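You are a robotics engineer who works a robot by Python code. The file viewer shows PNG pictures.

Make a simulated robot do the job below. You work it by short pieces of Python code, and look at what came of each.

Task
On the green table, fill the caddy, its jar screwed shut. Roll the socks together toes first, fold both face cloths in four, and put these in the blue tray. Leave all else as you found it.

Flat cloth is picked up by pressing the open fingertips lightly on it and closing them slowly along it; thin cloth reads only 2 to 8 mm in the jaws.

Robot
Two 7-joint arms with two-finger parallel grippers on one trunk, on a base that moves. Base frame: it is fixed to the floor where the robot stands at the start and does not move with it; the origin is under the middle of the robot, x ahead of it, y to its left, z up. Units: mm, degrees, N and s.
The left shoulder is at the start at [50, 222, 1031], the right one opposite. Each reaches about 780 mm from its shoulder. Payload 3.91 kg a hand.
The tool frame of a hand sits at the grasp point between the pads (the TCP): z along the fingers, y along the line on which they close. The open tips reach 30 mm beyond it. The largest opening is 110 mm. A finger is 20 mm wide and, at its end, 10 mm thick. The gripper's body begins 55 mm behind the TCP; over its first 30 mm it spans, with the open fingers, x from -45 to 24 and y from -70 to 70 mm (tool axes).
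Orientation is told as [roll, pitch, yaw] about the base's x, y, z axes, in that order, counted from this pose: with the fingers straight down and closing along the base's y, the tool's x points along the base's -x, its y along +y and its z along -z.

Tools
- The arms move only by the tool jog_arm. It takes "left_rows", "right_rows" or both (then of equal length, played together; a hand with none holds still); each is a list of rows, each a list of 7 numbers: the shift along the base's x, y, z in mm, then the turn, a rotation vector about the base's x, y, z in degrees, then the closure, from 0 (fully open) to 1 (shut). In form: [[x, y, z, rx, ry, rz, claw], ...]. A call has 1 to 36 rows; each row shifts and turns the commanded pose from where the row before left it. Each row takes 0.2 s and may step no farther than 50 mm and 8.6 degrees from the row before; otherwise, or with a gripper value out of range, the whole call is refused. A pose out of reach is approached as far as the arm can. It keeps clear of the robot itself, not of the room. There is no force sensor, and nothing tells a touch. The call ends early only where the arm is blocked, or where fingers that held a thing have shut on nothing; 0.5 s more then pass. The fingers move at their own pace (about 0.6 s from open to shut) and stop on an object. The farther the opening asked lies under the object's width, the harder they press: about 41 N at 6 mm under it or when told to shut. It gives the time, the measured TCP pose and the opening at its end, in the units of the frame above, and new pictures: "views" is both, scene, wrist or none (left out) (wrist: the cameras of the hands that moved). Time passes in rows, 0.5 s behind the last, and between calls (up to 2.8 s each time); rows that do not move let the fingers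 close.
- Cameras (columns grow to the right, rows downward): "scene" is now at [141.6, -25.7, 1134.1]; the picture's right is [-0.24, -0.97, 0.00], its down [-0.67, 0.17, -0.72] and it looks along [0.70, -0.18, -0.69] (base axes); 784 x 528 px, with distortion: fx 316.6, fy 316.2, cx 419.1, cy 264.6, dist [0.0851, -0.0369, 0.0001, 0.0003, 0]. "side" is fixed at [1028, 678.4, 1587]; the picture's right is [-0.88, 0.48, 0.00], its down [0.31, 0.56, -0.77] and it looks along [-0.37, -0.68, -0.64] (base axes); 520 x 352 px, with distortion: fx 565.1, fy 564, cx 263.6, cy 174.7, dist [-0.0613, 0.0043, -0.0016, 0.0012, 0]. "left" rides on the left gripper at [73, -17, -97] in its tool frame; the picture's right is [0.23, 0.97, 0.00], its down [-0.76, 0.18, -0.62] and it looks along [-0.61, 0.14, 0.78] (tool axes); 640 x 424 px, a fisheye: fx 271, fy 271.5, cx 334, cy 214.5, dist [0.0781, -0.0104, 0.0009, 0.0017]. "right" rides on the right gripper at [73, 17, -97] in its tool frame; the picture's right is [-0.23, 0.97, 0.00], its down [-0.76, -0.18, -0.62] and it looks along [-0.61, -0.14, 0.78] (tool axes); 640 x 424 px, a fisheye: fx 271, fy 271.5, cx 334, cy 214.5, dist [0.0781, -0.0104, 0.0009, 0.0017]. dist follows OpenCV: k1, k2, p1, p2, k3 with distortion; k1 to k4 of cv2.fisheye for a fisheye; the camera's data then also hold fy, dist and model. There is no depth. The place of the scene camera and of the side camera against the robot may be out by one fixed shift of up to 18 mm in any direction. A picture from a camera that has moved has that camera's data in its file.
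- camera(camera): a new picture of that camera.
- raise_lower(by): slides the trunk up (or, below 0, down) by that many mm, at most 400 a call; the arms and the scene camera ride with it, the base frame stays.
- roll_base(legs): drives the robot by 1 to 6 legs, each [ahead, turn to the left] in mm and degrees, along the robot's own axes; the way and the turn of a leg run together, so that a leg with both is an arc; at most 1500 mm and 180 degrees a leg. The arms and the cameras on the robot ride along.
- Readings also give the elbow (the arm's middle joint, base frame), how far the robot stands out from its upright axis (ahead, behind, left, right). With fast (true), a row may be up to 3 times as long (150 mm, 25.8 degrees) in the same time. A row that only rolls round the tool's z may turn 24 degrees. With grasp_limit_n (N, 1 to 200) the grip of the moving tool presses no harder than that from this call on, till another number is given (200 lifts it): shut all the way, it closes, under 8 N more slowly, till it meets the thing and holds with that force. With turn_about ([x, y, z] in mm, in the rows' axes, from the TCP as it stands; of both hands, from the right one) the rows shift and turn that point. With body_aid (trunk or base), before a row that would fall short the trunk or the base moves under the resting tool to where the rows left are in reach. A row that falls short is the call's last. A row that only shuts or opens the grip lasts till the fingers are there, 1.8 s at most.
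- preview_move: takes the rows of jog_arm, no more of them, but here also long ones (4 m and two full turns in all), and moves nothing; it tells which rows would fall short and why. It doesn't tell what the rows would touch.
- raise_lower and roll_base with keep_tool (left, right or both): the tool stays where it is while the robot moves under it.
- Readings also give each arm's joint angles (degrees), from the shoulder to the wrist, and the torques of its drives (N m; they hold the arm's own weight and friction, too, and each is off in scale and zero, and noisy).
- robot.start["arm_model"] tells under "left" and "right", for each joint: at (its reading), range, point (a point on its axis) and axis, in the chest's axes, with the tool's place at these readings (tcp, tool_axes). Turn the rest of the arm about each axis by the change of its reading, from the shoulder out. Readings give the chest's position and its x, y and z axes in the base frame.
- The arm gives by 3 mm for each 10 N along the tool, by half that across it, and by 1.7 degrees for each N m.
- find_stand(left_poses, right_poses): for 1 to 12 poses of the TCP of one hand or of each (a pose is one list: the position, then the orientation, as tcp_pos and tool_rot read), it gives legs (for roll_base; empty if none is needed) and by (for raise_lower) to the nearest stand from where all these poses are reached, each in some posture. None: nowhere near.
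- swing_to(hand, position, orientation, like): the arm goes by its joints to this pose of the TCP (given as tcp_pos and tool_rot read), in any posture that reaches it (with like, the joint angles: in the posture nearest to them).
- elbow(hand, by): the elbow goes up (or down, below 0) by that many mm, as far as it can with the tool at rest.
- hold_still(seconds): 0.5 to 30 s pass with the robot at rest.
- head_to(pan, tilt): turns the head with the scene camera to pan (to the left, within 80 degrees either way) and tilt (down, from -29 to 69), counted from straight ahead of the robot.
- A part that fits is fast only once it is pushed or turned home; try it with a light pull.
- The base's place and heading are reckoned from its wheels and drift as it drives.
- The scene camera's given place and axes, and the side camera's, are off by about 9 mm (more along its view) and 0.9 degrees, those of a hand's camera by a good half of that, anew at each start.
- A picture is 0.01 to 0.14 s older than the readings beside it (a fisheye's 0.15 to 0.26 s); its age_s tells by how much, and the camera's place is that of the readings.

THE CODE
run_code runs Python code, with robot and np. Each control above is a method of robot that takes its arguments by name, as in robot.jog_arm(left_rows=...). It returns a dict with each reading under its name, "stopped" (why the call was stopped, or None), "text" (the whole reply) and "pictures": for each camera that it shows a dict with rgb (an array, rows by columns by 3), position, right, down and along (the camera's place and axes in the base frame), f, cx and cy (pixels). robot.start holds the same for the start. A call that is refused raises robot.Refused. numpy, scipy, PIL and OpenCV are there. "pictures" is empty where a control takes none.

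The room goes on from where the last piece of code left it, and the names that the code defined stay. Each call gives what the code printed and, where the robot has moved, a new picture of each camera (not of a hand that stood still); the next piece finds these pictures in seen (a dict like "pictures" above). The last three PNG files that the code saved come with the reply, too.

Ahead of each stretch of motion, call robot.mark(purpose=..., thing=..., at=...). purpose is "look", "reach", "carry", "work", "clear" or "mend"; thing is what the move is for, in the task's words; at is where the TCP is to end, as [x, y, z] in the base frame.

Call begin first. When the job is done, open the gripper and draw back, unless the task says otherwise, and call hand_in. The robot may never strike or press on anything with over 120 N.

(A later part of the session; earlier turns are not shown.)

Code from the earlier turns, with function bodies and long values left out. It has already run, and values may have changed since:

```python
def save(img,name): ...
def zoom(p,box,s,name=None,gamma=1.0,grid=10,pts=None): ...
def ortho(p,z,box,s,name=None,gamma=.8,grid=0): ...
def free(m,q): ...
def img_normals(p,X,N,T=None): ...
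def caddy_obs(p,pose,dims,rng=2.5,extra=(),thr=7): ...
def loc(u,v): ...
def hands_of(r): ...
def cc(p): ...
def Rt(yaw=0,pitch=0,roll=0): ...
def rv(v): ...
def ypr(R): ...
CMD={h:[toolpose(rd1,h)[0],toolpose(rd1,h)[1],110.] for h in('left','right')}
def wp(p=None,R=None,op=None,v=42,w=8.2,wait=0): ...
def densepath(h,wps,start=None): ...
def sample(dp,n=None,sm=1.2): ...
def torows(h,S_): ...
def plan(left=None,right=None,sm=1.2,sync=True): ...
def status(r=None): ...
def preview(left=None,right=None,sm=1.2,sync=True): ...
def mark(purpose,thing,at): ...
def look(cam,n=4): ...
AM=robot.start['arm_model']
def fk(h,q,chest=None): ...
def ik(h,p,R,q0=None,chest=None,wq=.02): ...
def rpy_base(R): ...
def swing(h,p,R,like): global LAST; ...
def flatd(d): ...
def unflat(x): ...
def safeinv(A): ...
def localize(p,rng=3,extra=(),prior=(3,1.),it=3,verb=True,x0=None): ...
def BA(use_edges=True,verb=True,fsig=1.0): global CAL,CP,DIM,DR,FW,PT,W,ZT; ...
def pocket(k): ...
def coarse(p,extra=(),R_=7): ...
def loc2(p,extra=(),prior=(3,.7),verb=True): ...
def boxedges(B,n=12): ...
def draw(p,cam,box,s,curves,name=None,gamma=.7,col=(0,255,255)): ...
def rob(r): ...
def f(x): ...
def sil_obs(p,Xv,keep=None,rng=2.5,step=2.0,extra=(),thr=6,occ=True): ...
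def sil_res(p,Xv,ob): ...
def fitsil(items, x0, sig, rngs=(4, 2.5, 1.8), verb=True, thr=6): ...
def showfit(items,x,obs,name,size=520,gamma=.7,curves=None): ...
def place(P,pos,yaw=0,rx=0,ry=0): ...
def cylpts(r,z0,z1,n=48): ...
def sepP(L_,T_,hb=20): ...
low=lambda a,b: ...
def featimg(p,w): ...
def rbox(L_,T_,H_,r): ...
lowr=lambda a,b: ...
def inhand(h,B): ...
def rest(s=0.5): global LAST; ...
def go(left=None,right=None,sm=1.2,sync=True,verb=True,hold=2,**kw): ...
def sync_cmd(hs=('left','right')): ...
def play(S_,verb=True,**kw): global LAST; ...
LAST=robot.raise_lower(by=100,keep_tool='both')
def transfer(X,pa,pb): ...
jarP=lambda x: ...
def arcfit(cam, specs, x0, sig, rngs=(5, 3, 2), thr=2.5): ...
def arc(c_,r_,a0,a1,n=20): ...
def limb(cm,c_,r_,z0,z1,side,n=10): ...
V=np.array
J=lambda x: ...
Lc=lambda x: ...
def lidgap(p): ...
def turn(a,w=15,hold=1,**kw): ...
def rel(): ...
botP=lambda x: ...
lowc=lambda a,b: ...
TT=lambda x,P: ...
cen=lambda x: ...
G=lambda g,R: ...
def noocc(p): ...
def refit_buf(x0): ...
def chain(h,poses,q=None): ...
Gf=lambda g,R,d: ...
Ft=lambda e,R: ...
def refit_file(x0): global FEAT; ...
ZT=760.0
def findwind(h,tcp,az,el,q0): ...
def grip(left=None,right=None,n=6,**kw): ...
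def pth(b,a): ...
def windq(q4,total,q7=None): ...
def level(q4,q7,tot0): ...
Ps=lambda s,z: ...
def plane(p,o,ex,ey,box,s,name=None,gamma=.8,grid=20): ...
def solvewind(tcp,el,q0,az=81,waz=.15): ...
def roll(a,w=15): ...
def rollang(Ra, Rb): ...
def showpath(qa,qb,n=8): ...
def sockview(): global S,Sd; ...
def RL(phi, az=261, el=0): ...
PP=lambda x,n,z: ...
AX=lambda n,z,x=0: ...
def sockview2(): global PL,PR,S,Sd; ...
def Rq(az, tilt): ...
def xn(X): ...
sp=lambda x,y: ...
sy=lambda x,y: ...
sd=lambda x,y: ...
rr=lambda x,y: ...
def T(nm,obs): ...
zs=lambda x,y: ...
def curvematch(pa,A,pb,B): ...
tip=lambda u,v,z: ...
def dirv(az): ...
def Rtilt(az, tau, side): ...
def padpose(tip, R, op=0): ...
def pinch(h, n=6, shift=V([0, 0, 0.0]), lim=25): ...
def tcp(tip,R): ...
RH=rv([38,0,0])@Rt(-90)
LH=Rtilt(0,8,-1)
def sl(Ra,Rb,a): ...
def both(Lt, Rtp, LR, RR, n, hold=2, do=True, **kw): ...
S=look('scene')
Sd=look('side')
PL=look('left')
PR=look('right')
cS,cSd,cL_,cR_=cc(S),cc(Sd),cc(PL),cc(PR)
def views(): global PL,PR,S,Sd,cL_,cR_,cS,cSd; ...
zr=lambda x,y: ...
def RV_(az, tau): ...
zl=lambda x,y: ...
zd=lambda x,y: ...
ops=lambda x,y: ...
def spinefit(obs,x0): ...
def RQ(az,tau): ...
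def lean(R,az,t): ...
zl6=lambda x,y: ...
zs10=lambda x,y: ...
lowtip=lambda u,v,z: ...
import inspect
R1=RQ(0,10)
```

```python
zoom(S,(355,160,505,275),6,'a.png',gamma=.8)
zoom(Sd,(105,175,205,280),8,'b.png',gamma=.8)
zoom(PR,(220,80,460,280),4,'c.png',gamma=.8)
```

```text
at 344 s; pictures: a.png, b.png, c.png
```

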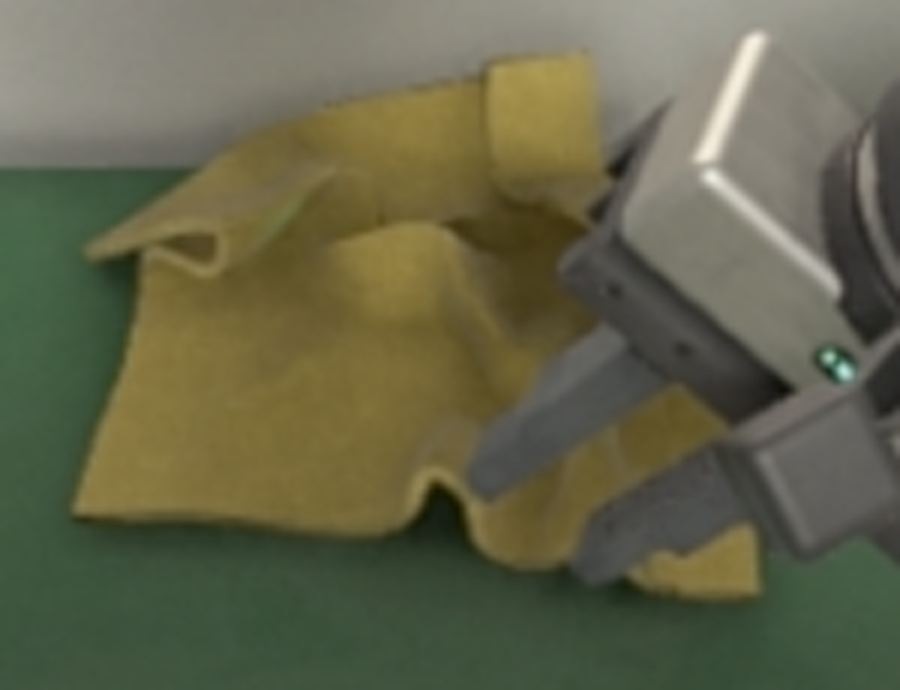

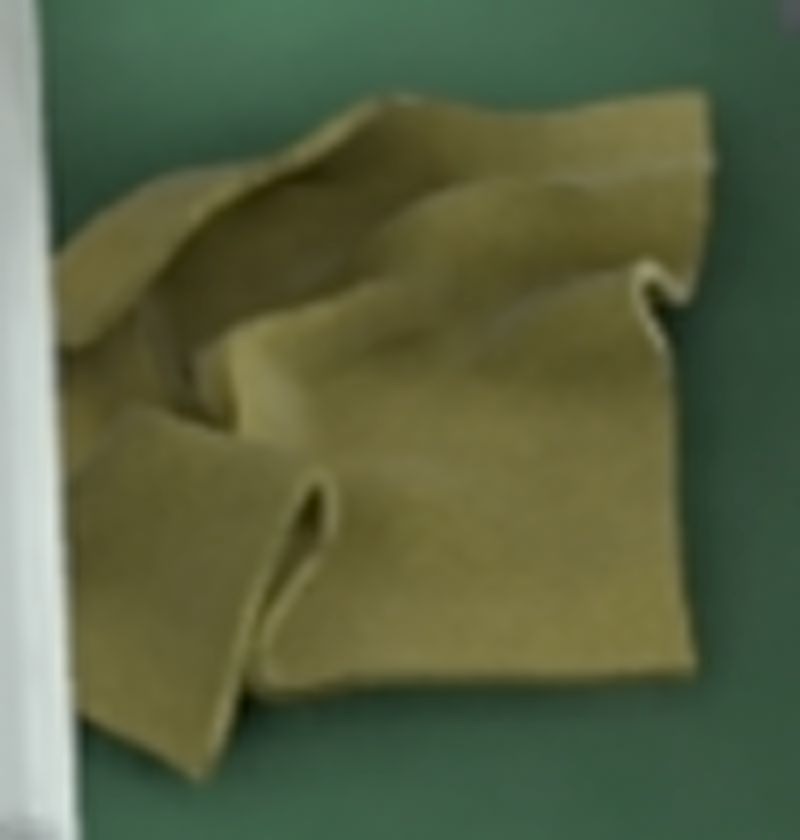

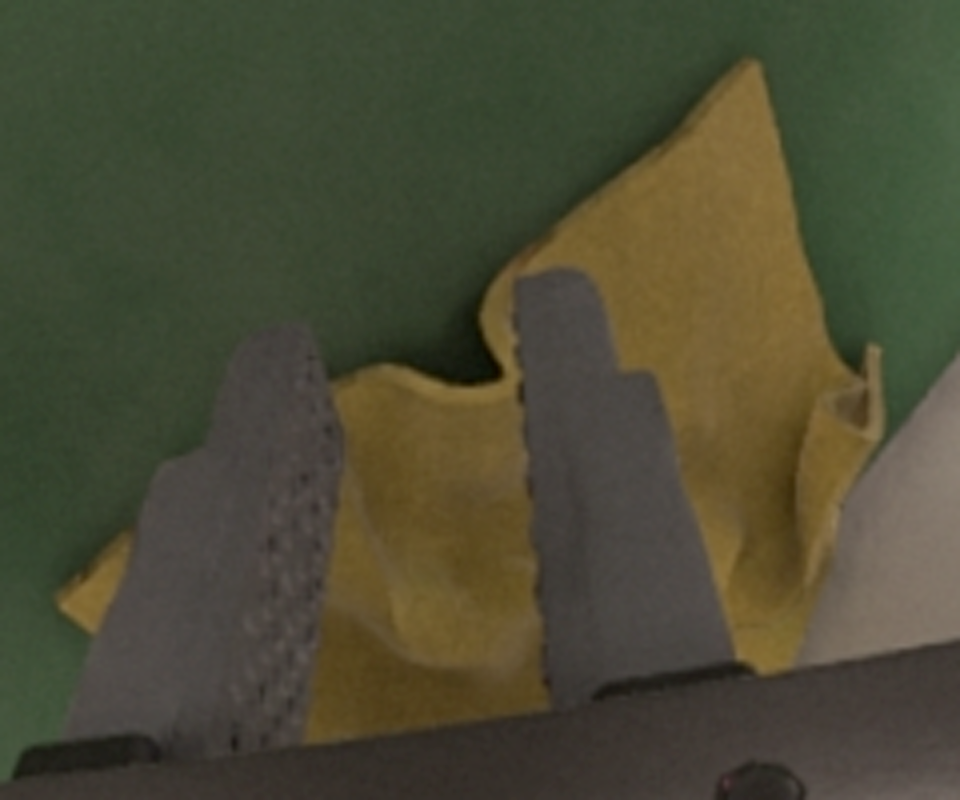

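```python
Y1=T('Y1',[(cS,(355+76/6-.4,160+514/6-.4)),(cSd,(105+696/8-.4,175+668/8-.4)),(cR_,(220+753/4-.4,80+58/4-.4))])
Y4=T('Y4',[(cS,(355+762/6-.4,160+594/6-.4)),(cSd,(105+708/8-.4,175+92/8-.4)),(cR_,(220+58/4-.4,80+600/4-.4))])
print('L')
chain('left',[(tcp(t,R),R) for t,R in [((740,560,900),RQ(0,10)),((760,380,890),RQ(-3,5)),((785,190,830),RQ(-5,0)),((789,172,763),RQ(-5,0)),((740,215,880),RQ(-3,0)),((630,270,1005),RQ(0,0)),((632,270,972),RQ(0,0)),((742,270,880),RQ(0,0)),((633,270,776),RQ(0,0))]])
for R_ in (RQ(-2,0),):
  print('R')
  chain('right',[(tcp(t,R),R) for t,R in [((740,20,820),sl(CMD['right'][1],R_,.5)),((758,-3,763),R_),((720,25,880),R_),((630,60,1005),R_),((632,60,972),R_),((742,60,880),R_),((633,60,776),R_)]])
print(AM['left']['range'],AM['right']['range'])
```

```text
Y1 [766.3 191.9 765.7] [[-0.6, -0.1], [0.2, -0.2], [-0.8, 0.8]]
Y4 [732.4 -14.  766.9] [[-1.1, 0.1], [0.0, -0.0], [-1.6, 1.9]]
L
[735. 560. 930.] [ 90.  74. -94.  83. -91.  77. 100.] 0.0 elbow [ 415.  587. 1133.] wrist [ 702.  560. 1117.]
[757. 380. 920.] [ 90.  55. -95.  92. -93.  81. 125.] 0.0 elbow [ 500.  539. 1133.] wrist [ 741.  381. 1109.]
[785. 190. 860.] [ 84.  22. -96.  73. -93.  80. 137.] 0.0 elbow [ 594.  401. 1101.] wrist [ 785.  190. 1050.]
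[789. 172. 793.] [ 77.  16. -99.  64. -96.  74. 135.] 0.0 elbow [ 596.  370. 1066.] wrist [789. 172. 983.]
[740. 215. 910.] [ 89.  32. -95.  91. -91.  85. 146.] 0.0 elbow [ 575.  450. 1127.] wrist [ 740.  215. 1100.]
[ 630.  270. 1035.] [103.  51. -86. 119. -76.  98. 159.] 0.0 elbow [ 508.  528. 1180.] wrist [ 630.  270. 1225.]
[ 632.  270. 1002.] [ 99.  52. -89. 120. -81.  94. 158.] 0.0 elbow [ 508.  530. 1167.] wrist [ 632.  270. 1192.]
[742. 270. 910.] [ 89.  40. -95.  93. -91.  84. 143.] 0.0 elbow [ 552.  485. 1129.] wrist [ 742.  270. 1100.]
[633. 270. 806.] [  77.   49. -103.  115. -108.   74.  159.] 0.0 elbow [ 516.  519. 1083.] wrist [633. 270. 996.]
R
[734.  13. 848.] [  97.   29. -120.   99.  -95.   45.  -51.] 0.0 elbow [ 583. -265. 1159.] wrist [ 697.  -34. 1029.]
[758.  -3. 793.] [  90.   16. -121.   76.  -82.   60.  -31.] 0.0 elbow [ 605. -204. 1123.] wrist [758.  -3. 983.]
[720.  25. 910.] [ 104.   19. -116.   91.  -76.   69.  -21.] 0.0 elbow [ 595. -217. 1196.] wrist [ 720.   25. 1100.]
[ 630.   60. 1035.] [ 120.   19. -105.  106.  -64.   79.   -7.] 0.0 elbow [ 566. -217. 1273.] wrist [ 630.   60. 1225.]
[ 632.   60. 1002.] [ 117.   19. -108.  108.  -67.   75.   -6.] 0.0 elbow [ 574. -215. 1259.] wrist [ 632.   60. 1192.]
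[742.  60. 910.] [ 102.   11. -114.   81.  -74.   71.  -24.] 0.0 elbow [ 605. -178. 1189.] wrist [ 742.   60. 1100.]
[633.  60. 806.] [  95.   13. -122.  102.  -92.   59.    1.] 0.0 elbow [ 609. -185. 1147.] wrist [633.  60. 996.]
[[-66.0, 170.0], [-23.0, 147.0], [-147.0, 147.0], [2.0, 144.0], [-164.0, 164.0], [-115.0, 115.0], [-172.0, 172.0]] [[-66.0, 170.0], [-23.0, 147.0], [-147.0, 147.0], [2.0, 144.0], [-164.0, 164.0], [-115.0, 115.0], [-172.0, 172.0]]
at 344 s; pictures: none, as the robot has not moved
```

```python
RLy=RQ(-4,0);RRy=RQ(-2,0)
chain('left',[(tcp((633,270,776),R),R) for R in (RQ(0,0),RQ(-30,0),RQ(-60,0),RV_(94,0))],q=V([77,49,-103,115,-108,74,159.]))
Lw=[wp(p=tcp((750,540,885),RQ(0,10)),R=RQ(0,10),op=31,v=44),wp(p=tcp((768,340,878),RQ(-3,4)),R=RQ(-3,4),v=44),wp(p=tcp((788,195,825),RLy),R=RLy,v=40),wp(p=tcp((790.5,171.5,788),RLy),R=RLy,v=22)]
Rw=[wp(p=tcp((738,12,822),sl(CMD['right'][1],RRy,.7)),R=sl(CMD['right'][1],RRy,.7),op=31,w=6),wp(p=tcp((758.5,0,790),RRy),R=RRy,w=6,v=15)]
r=preview(Lw,Rw);print(r['text'])
if 'every row' in r['text']:
    mark('reach','yellow face cloth',tcp((790.5,171.5,763),RLy))
    go(Lw,Rw,hold=1)
    views()
    ortho(cL_,764,(720,880,100,240),4.5,'a.png',grid=10)
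    ortho(cR_,764,(690,850,-60,80),4.5,'b.png',grid=10)
```

```text
[633. 270. 806.] [  77.   49. -103.  115. -108.   74.  159.] 0.0 elbow [ 516.  519. 1083.] wrist [633. 270. 996.]
[633. 270. 806.] [  79.   49. -105.  115. -107.   72.  129.] 0.0 elbow [ 519.  518. 1089.] wrist [633. 270. 996.]
[633. 270. 806.] [  81.   48. -107.  115. -106.   71.  100.] 0.0 elbow [ 521.  517. 1096.] wrist [633. 270. 996.]
[633. 270. 806.] [  83.   48. -110.  115. -105.   70.   74.] 0.0 elbow [ 523.  516. 1101.] wrist [633. 270. 996.]
15 rows: every row is in reach
every row is in reach
L [790.4 172.3 817.4] ypr [-93.8   0.1   0.1] op 32.3 | err [-0.1  0.8 -0.6] [ 0.1 -0.1  0.2] | q [82, 17, -101, 67, -92, 74, 137] tq [13.15, 0.47, 7.17, 0.67, -0.05, 0.04, -0.03]
R [756.4   0.6 820.7] ypr [-92.4  -0.2   0.2] op 31.9 | err [-2.1  0.6  0.7] [-0.2 -0.2 -0.4] | q [93, 17, -119, 79, -81, 64, -29] tq [13.91, 0.71, 4.64, -0.11, -0.07, -0.08, -0.01]
t 347.9 chest [ 263.4   84.2 1130.8] stopped: None
at 348 s; pictures: scene, right, left, side, a.png, b.png
```

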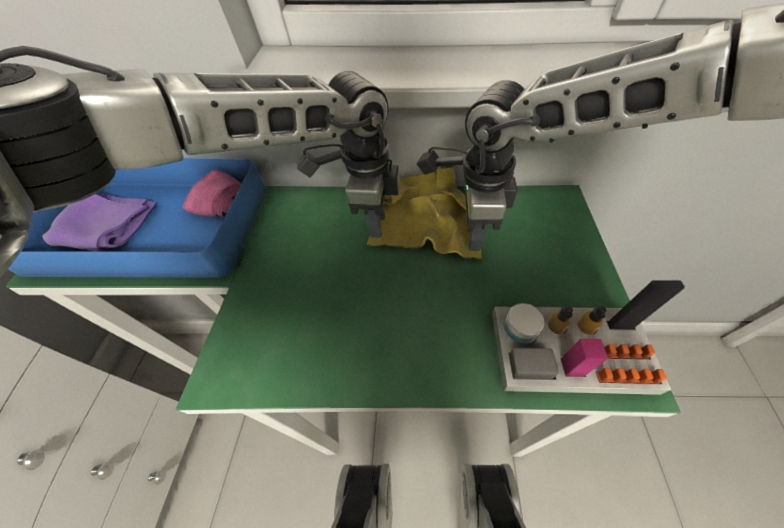

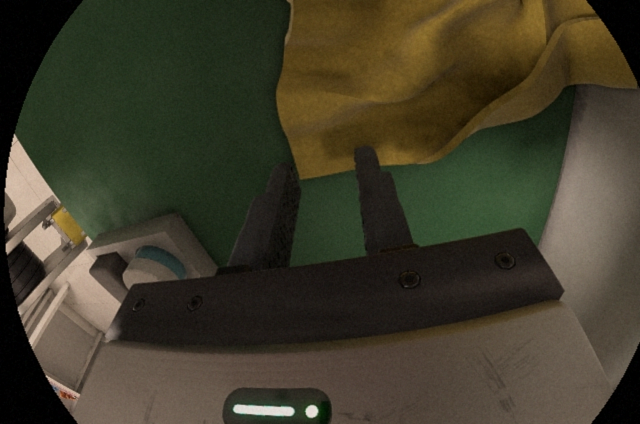

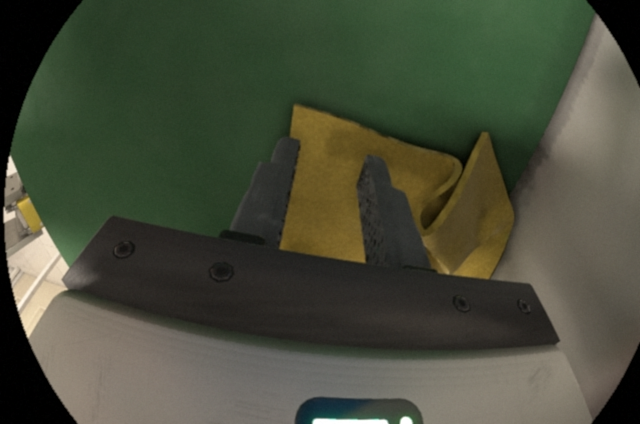

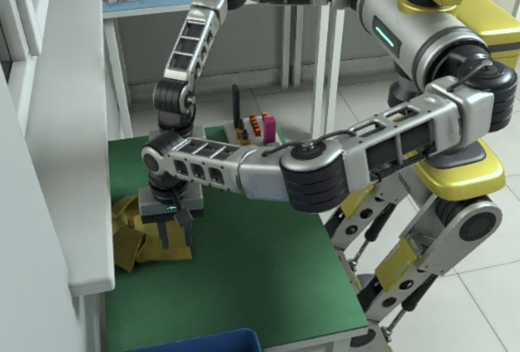

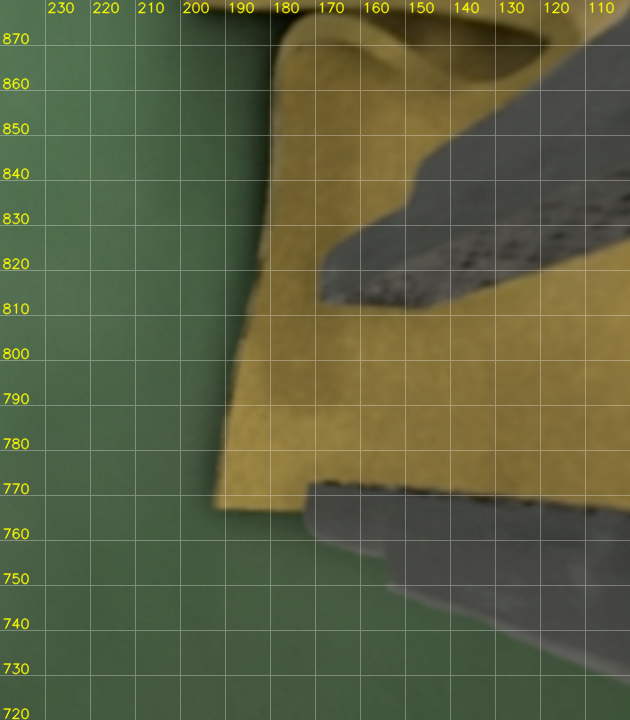

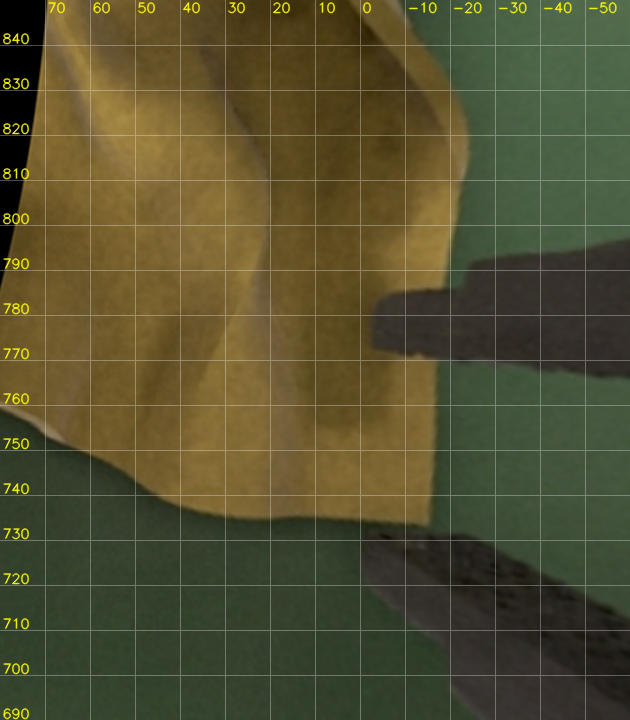

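```python
go([wp(p=V([791.6,171,796]),v=14),wp(p=V([791.6,171,790.4]),v=5)],[wp(p=V([761.3,0,796]),v=14),wp(p=V([761.3,0,789.3]),v=5)],sm=.6,hold=1)
views()
zoom(PL,(240,70,440,250),4,'a.png',gamma=.8)
zoom(PR,(220,70,420,250),4,'b.png',gamma=.8)
```

```text
L [792.3 171.3 793.3] ypr [-93.9   0.    0.4] op 29.6 | err [0.7 0.3 2.9] [-0.  -0.4  0.1] | q [79, 15, -102, 63, -93, 72, 136] tq [10.41, 0.85, 4.59, 0.52, -0.08, 0.16, -0.02]
R [760.8   0.8 794.1] ypr [-92.5  -0.1   0.4] op 28.9 | err [-0.5  0.8  4.8] [-0.1 -0.4 -0.5] | q [90, 16, -119, 75, -82, 61, -30] tq [10.17, 0.02, 2.64, 0.41, 0.03, -0.15, -0.04]
t 349.1 chest [ 262.4   84.1 1131. ] stopped: None
at 349 s; pictures: scene, right, left, side, a.png, b.png
```

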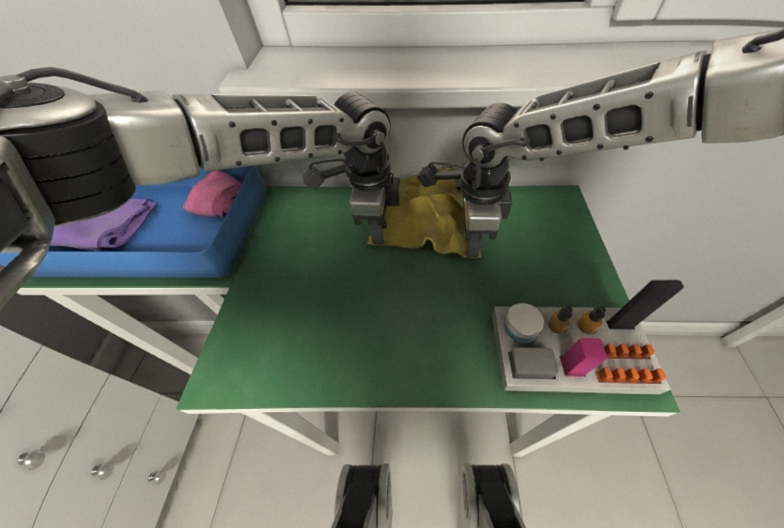

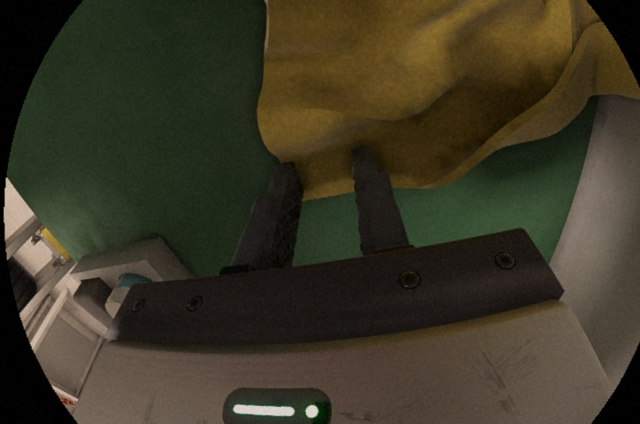

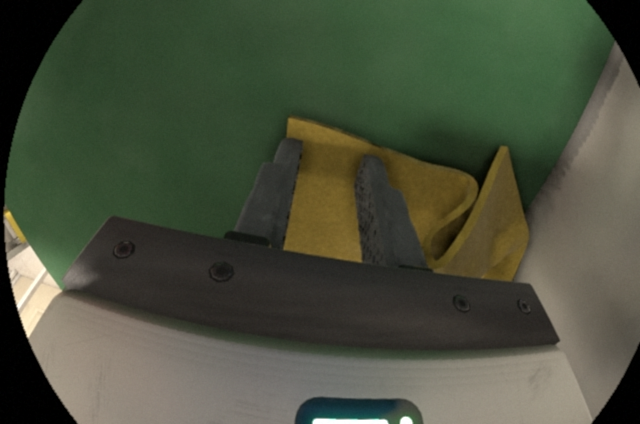

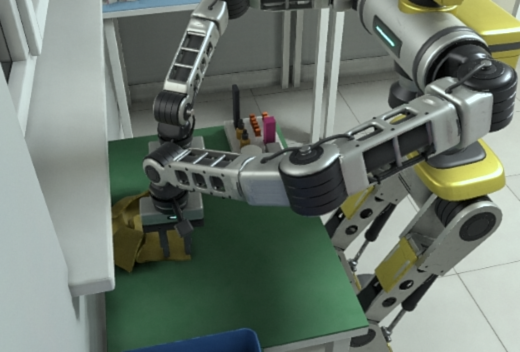

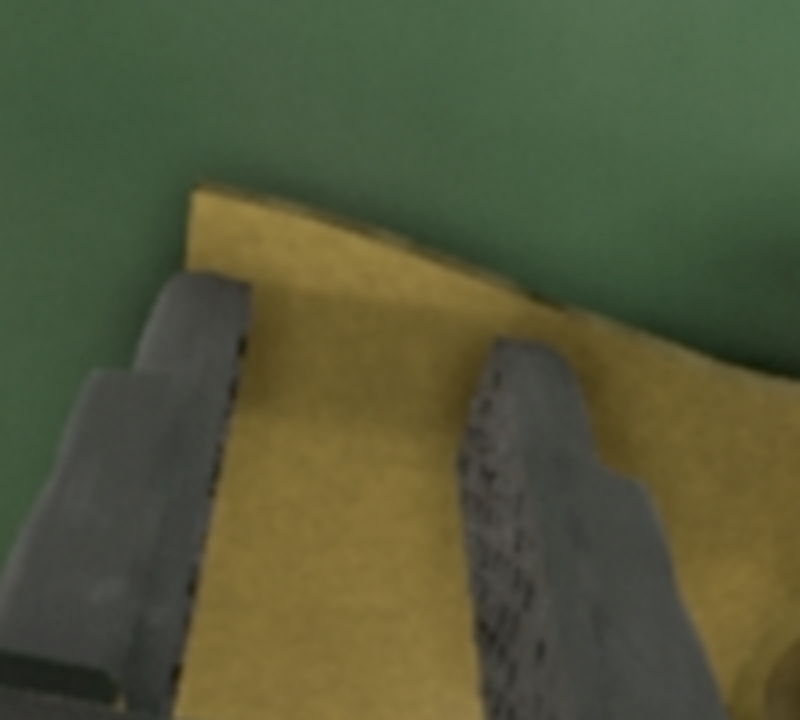

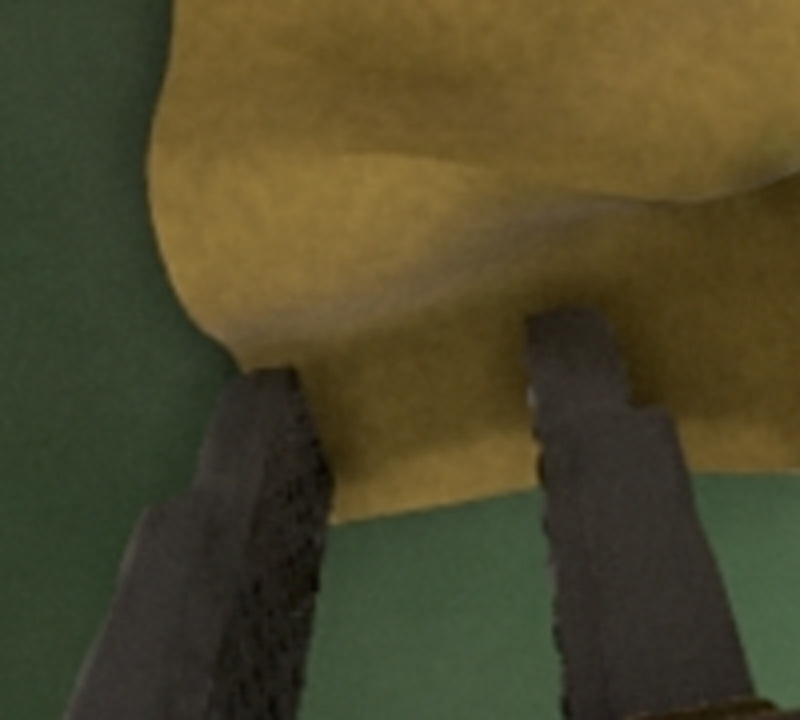

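```python
go(left=[wp(op=0)],right=[wp(op=0)],sm=.01,hold=0,grasp_limit_n=25)
views()
zoom(PL,(240,70,440,250),4,'a.png',gamma=.8)
zoom(PR,(220,70,420,250),4,'b.png',gamma=.8)
```

```text
L [792.2 171.4 793.4] ypr [-93.9  -0.2   0.3] op 3.0 | err [0.6 0.4 3. ] [-0.2 -0.3  0.1] | q [79, 15, -102, 63, -93, 72, 136] tq [9.47, 0.9, 4.72, -0.08, 0.03, 0.24, -0.1]
R [760.9   0.8 794.6] ypr [-92.4   0.1   0.5] op 8.0 | err [-0.4  0.8  5.3] [ 0.1 -0.5 -0.4] | q [90, 16, -119, 75, -82, 61, -30] tq [8.7, 0.52, 2.4, 0.36, 0.08, 0.04, -0.13]
t 350.6 chest [ 262.3   84.3 1130.8] stopped: None
at 351 s; pictures: scene, right, left, side, a.png, b.png
```

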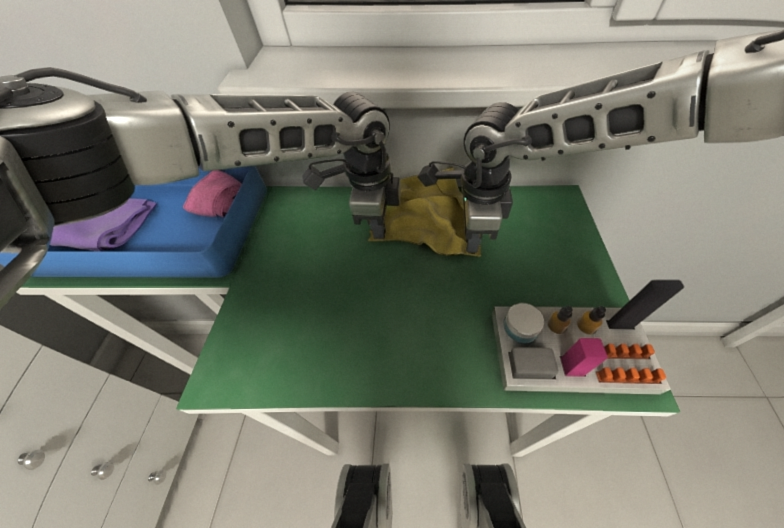

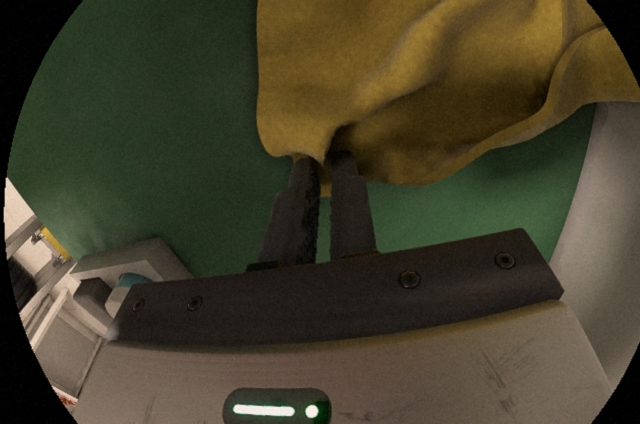

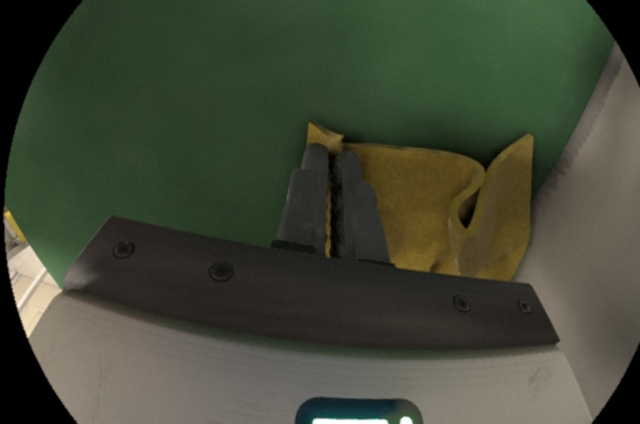

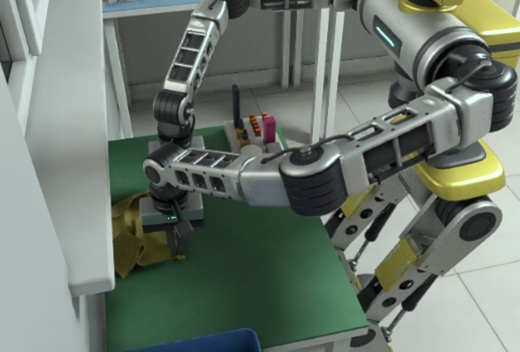

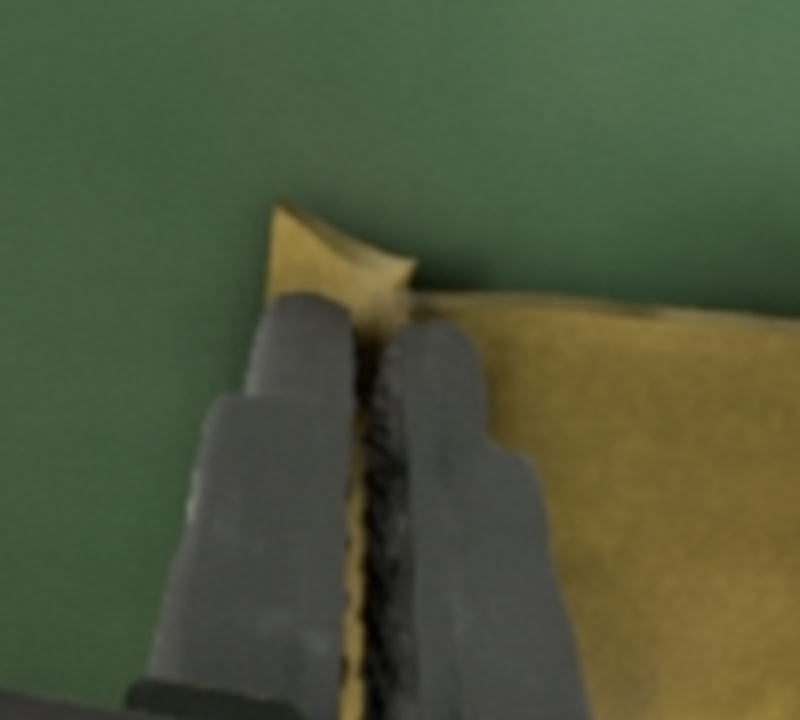

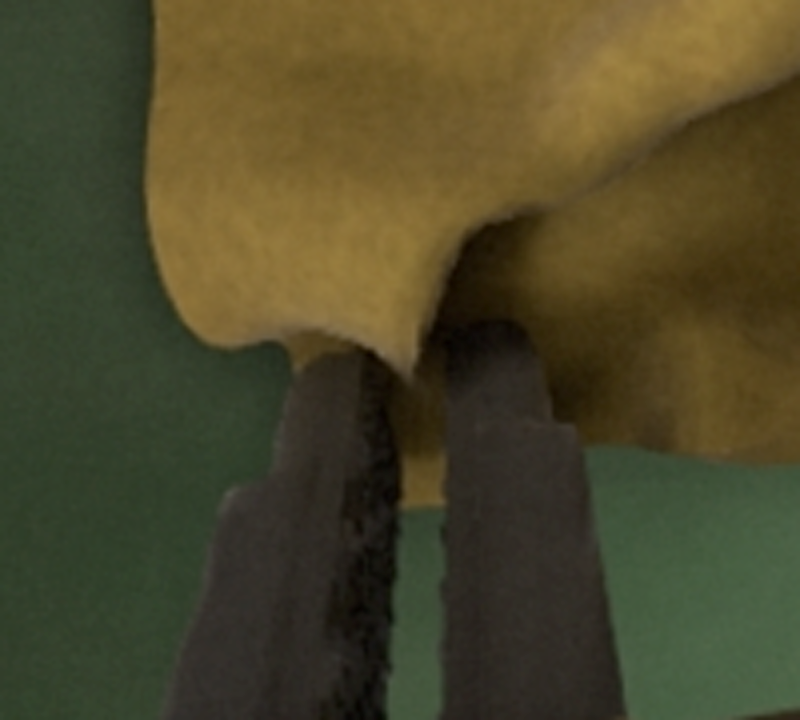

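```python
views()
zoom(PR,(280,120,380,220),9,'a.png',gamma=.6)
zoom(S,(440,215,500,270),14,'b.png',gamma=.7)
print(ZT, LAST['text'])
```

```text
760.0 time: 350.6
left_tcp_pos: [809.4, -42.3, 793.4]
left_tool_rot: [0.3, -0.2, -109.1]
left_opening: 3.0
left_joint angles: [79.0, 15.3, -101.6, 63.4, -93.3, 72.0, 135.6]
left_joint torques: [9.47, 0.9, 4.72, -0.08, 0.03, 0.24, -0.1]
left_elbow: [674.0, 198.0, 1071.0]
right_tcp_pos: [734.5, -198.7, 794.6]
right_tool_rot: [0.5, 0.1, -107.6]
right_opening: 8.0
right_joint angles: [89.5, 16.0, -119.3, 74.8, -82.4, 61.3, -30.5]
right_joint torques: [8.7, 0.52, 2.4, 0.36, 0.08, 0.04, -0.13]
right_elbow: [531.0, -354.0, 1119.0]
left joints allow a turn about the tool's z of: [300.0, -30.0]
right joints allow a turn about the tool's z of: [210.0, -140.0]
trunk travel left (down, up): [-375.0, 108.0]
robot x, y, heading: [275.9, 13.3, -15.2]
stands out: [590.0, 290.0, 350.0, 360.0]
chest position: [275.2, 12.6, 1130.8]
chest axes: [[0.9658, -0.2593, 0.0015], [0.2593, 0.9658, -0.0001], [-0.0014, 0.0005, 1.0]]
head pan, tilt: [0.0, 54.1]
at 351 s; pictures: a.png, b.png
```

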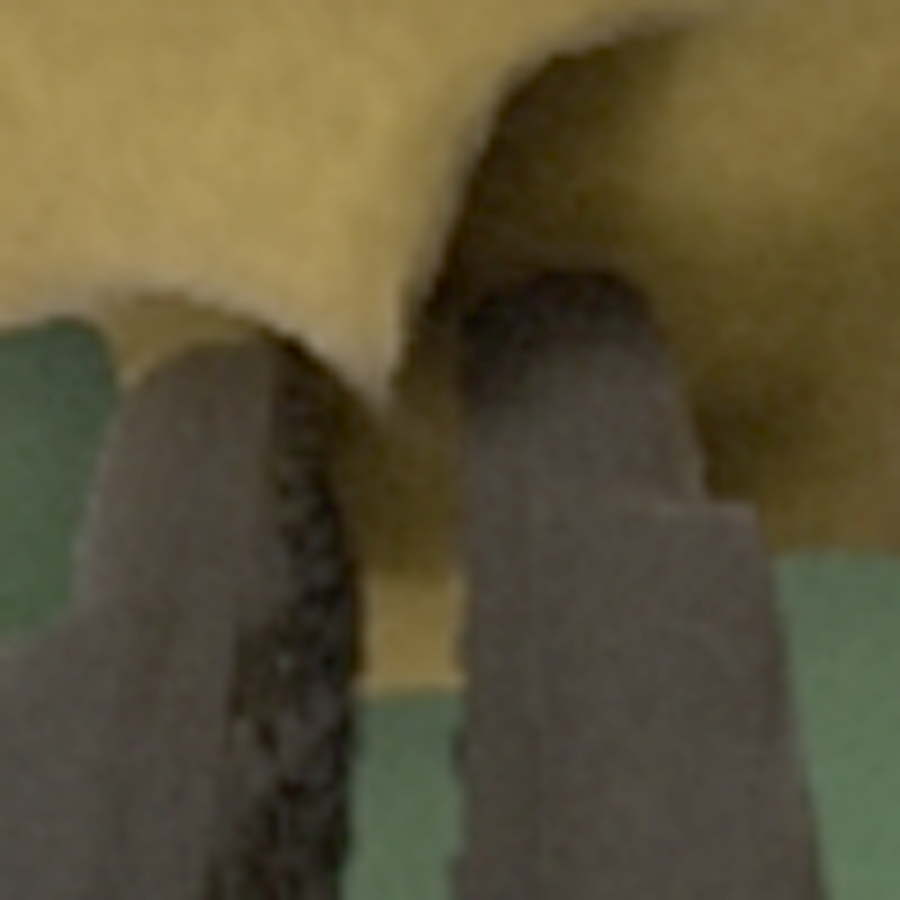

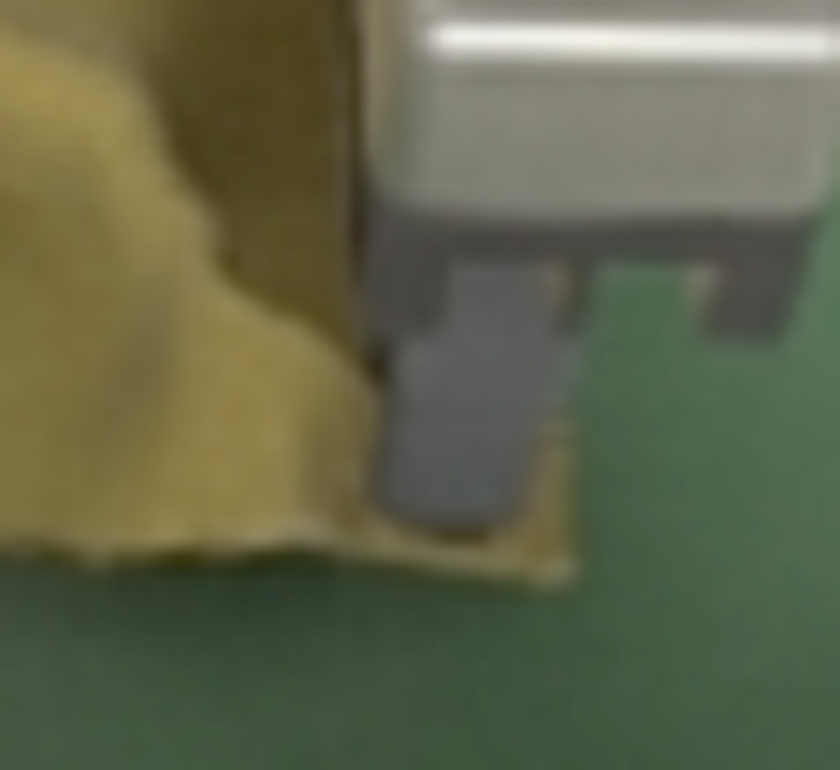

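```python
p0,R0,_=CMD['right']
play({'right':[(p0+V([0,0,.7*k]),R0,0.) for k in (1,2,3)]},views='none',grasp_limit_n=60)
views()
zoom(PR,(280,120,380,220),9,'a.png',gamma=.6)
```

```text
L [792.4 171.4 793.4] ypr [-93.9  -0.1   0.2] op 3.0 | err [0.8 0.4 3. ] [-0.1 -0.2  0.1] | q [79, 15, -102, 63, -93, 72, 135] tq [9.82, -0.1, 4.69, -0.94, -0.24, 0.03, -0.06]
R [760.7   0.9 794.9] ypr [-92.4   0.2   0.4] op 8.0 | err [-0.6  0.9  3.5] [ 0.2 -0.4 -0.4] | q [90, 16, -119, 75, -82, 61, -30] tq [10.47, -0.63, 3.05, 0.19, 0.18, 0.1, -0.06]
t 351.5 chest [ 262.5   84.2 1130.8] stopped: None
at 351 s; pictures: scene, side, a.png
```

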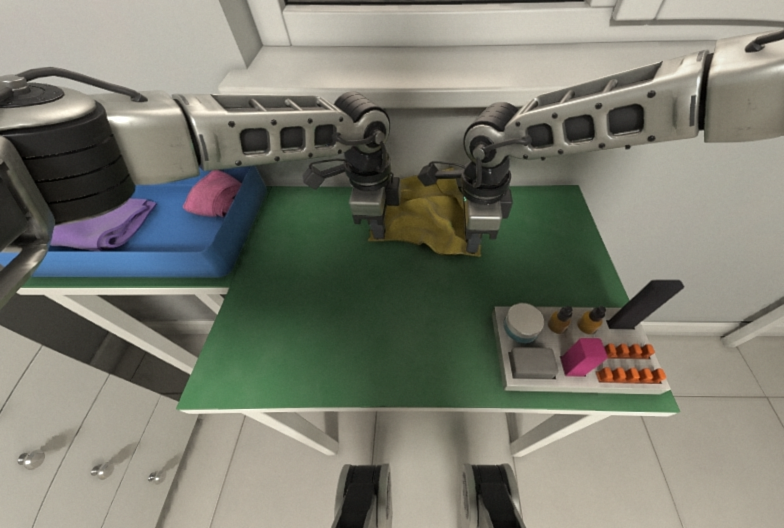

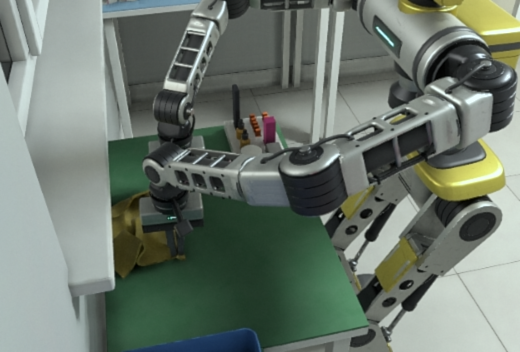

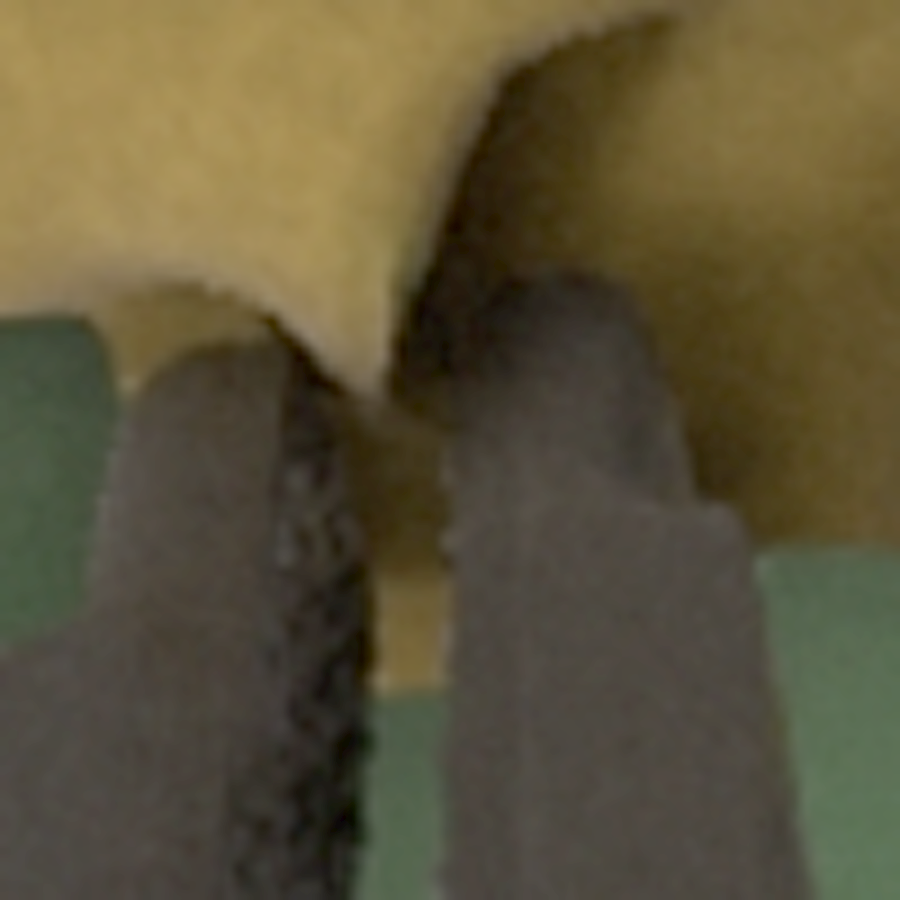

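```python
mark('work','yellow face cloth',tcp((630,270,1005),RQ(0,0)))
pL=CMD['left'][0].copy();pR=CMD['right'][0].copy()
try:
    go([wp(p=pL+V([-1,0,8]),v=4),wp(p=pL+V([-6,4,30]),v=11)],[wp(p=pR+V([0,0,7]),v=3.5),wp(p=pR+V([-1,2,29]),v=11)],sm=.6,hold=1)
except RuntimeError as e: print(e)
views()
zoom(PR,(220,70,420,250),4,'a.png',gamma=.7)
zoom(S,(355,160,505,275),6,'b.png',gamma=.8)
```

```text
L [785.9 176.  819.3] ypr [-93.8   0.    0. ] op 3.0 | err [ 0.3  1.  -1.1] [0.  0.  0.2] | q [82, 18, -102, 69, -92, 74, 138] tq [13.15, 0.3, 7.54, 0.29, 0.05, 0.23, -0.12]
R [759.4   1.9 821.2] ypr [-92.3   0.1   0.1] op 7.6 | err [-0.9 -0.1  0.8] [ 0.1 -0.1 -0.3] | q [92, 17, -118, 78, -81, 64, -30] tq [13.77, -0.41, 5.08, -0.57, 0.13, 0.11, -0.07]
t 352.9 chest [ 263.6   84.1 1132.4] stopped: None
at 353 s; pictures: scene, right, left, side, a.png, b.png
```

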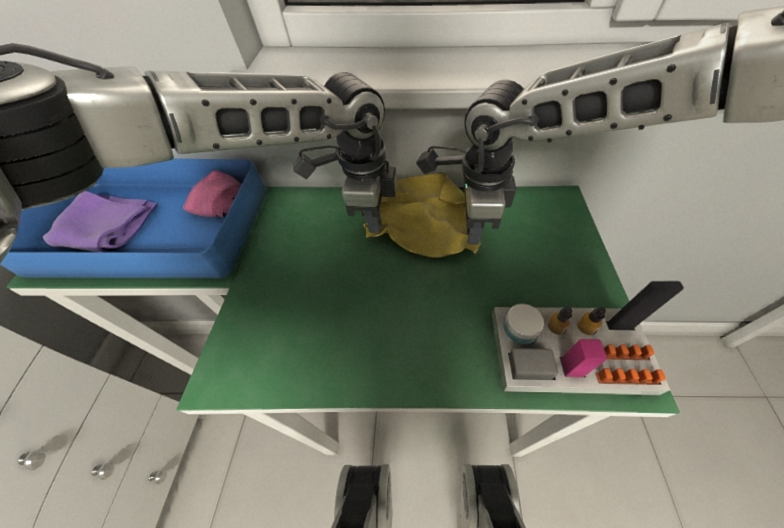

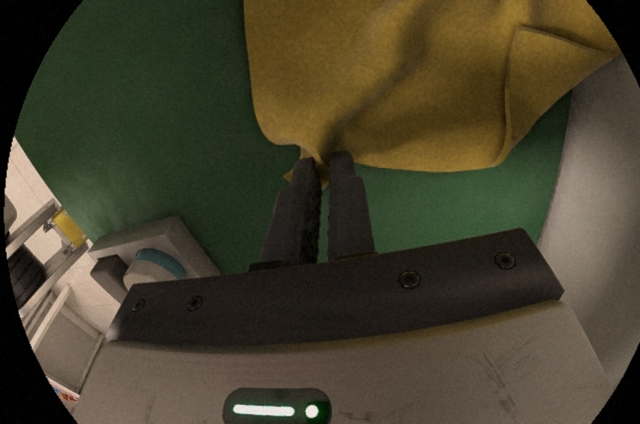

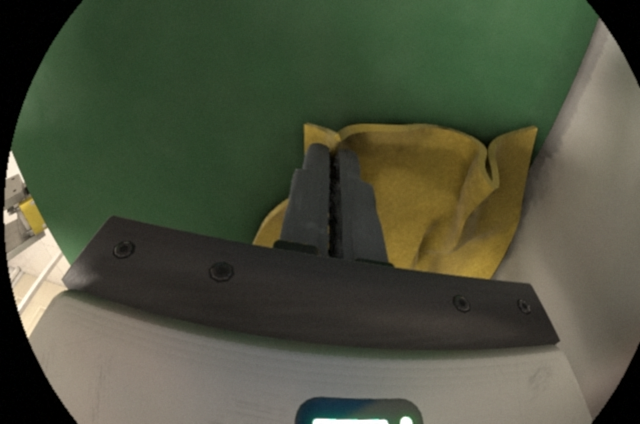

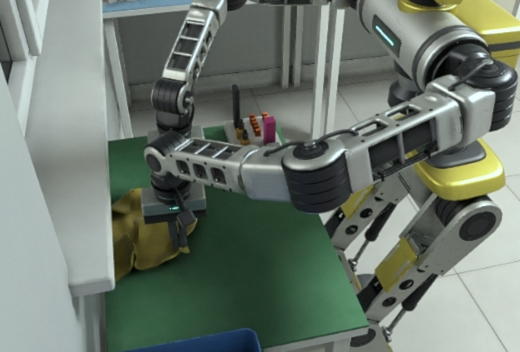

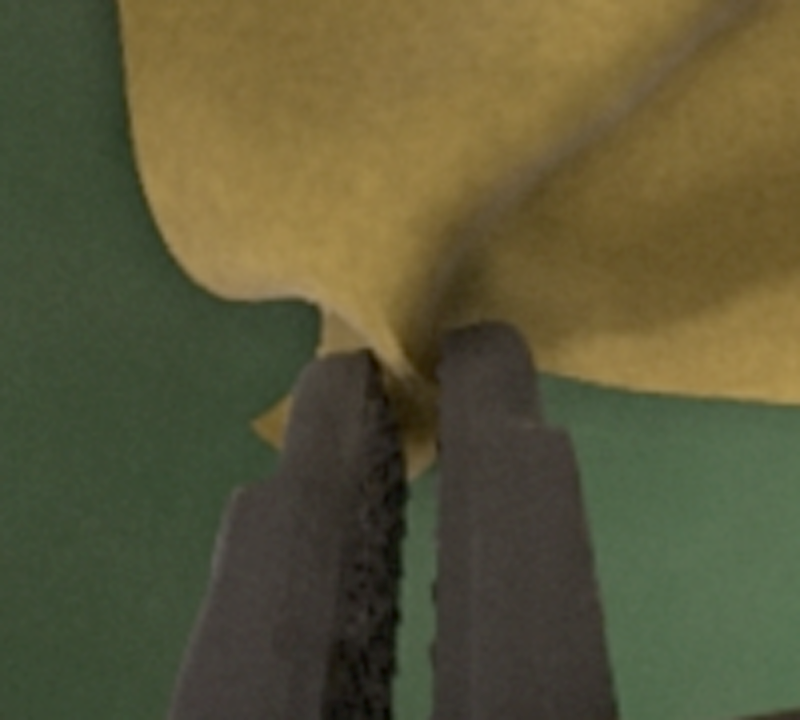

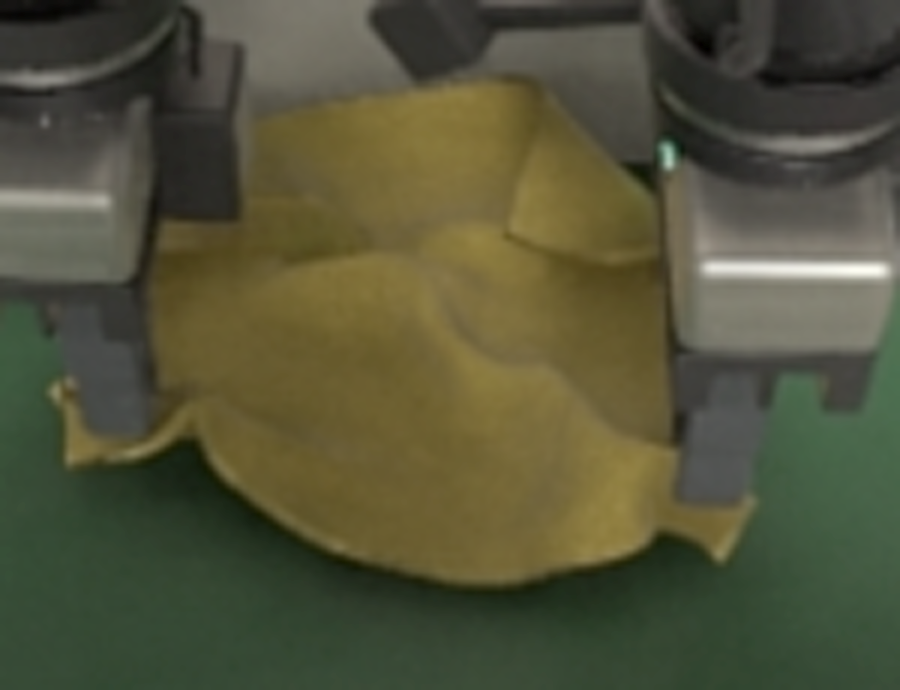

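```python
R0y=RQ(0,0)
both([(755,205,850),(690,245,945),(628,268,1012)],[(740,18,850),(686,45,945),(628,62,1012)],[RQ(-3,0),RQ(-1,0),R0y],[RQ(-1,0),R0y,R0y],14,hold=3)
views()
zoom(S,(200,130,560,430),2.6,'a.png',gamma=.8)
zoom(Sd,(150,80,400,330),3.4,'b.png',gamma=.8)
```

```text
[(26, np.float64(0.5)), (25, np.float64(0.3))] every row is in reach
L [ 628.8  268.4 1041.1] ypr [-90.2   0.   -0.1] op 3.0 | err [ 0.8  0.4 -0.9] [ 0.   0.1 -0.2] | q [108, 51, -91, 119, -74, 96, 158] tq [8.14, -1.0, 6.92, -2.4, -0.28, 0.47, -0.03]
R [ 626.7   62.4 1042.9] ypr [-90.2  -0.1   0.1] op 7.6 | err [-1.3  0.4  0.9] [-0.1 -0.1 -0.2] | q [119, 19, -102, 106, -64, 81, -8] tq [9.78, 1.97, 4.49, -1.89, -0.04, 0.43, -0.11]
t 356.4 chest [ 263.5   84.2 1132.6] stopped: None
at 357 s; pictures: scene, right, left, side, a.png, b.png
```

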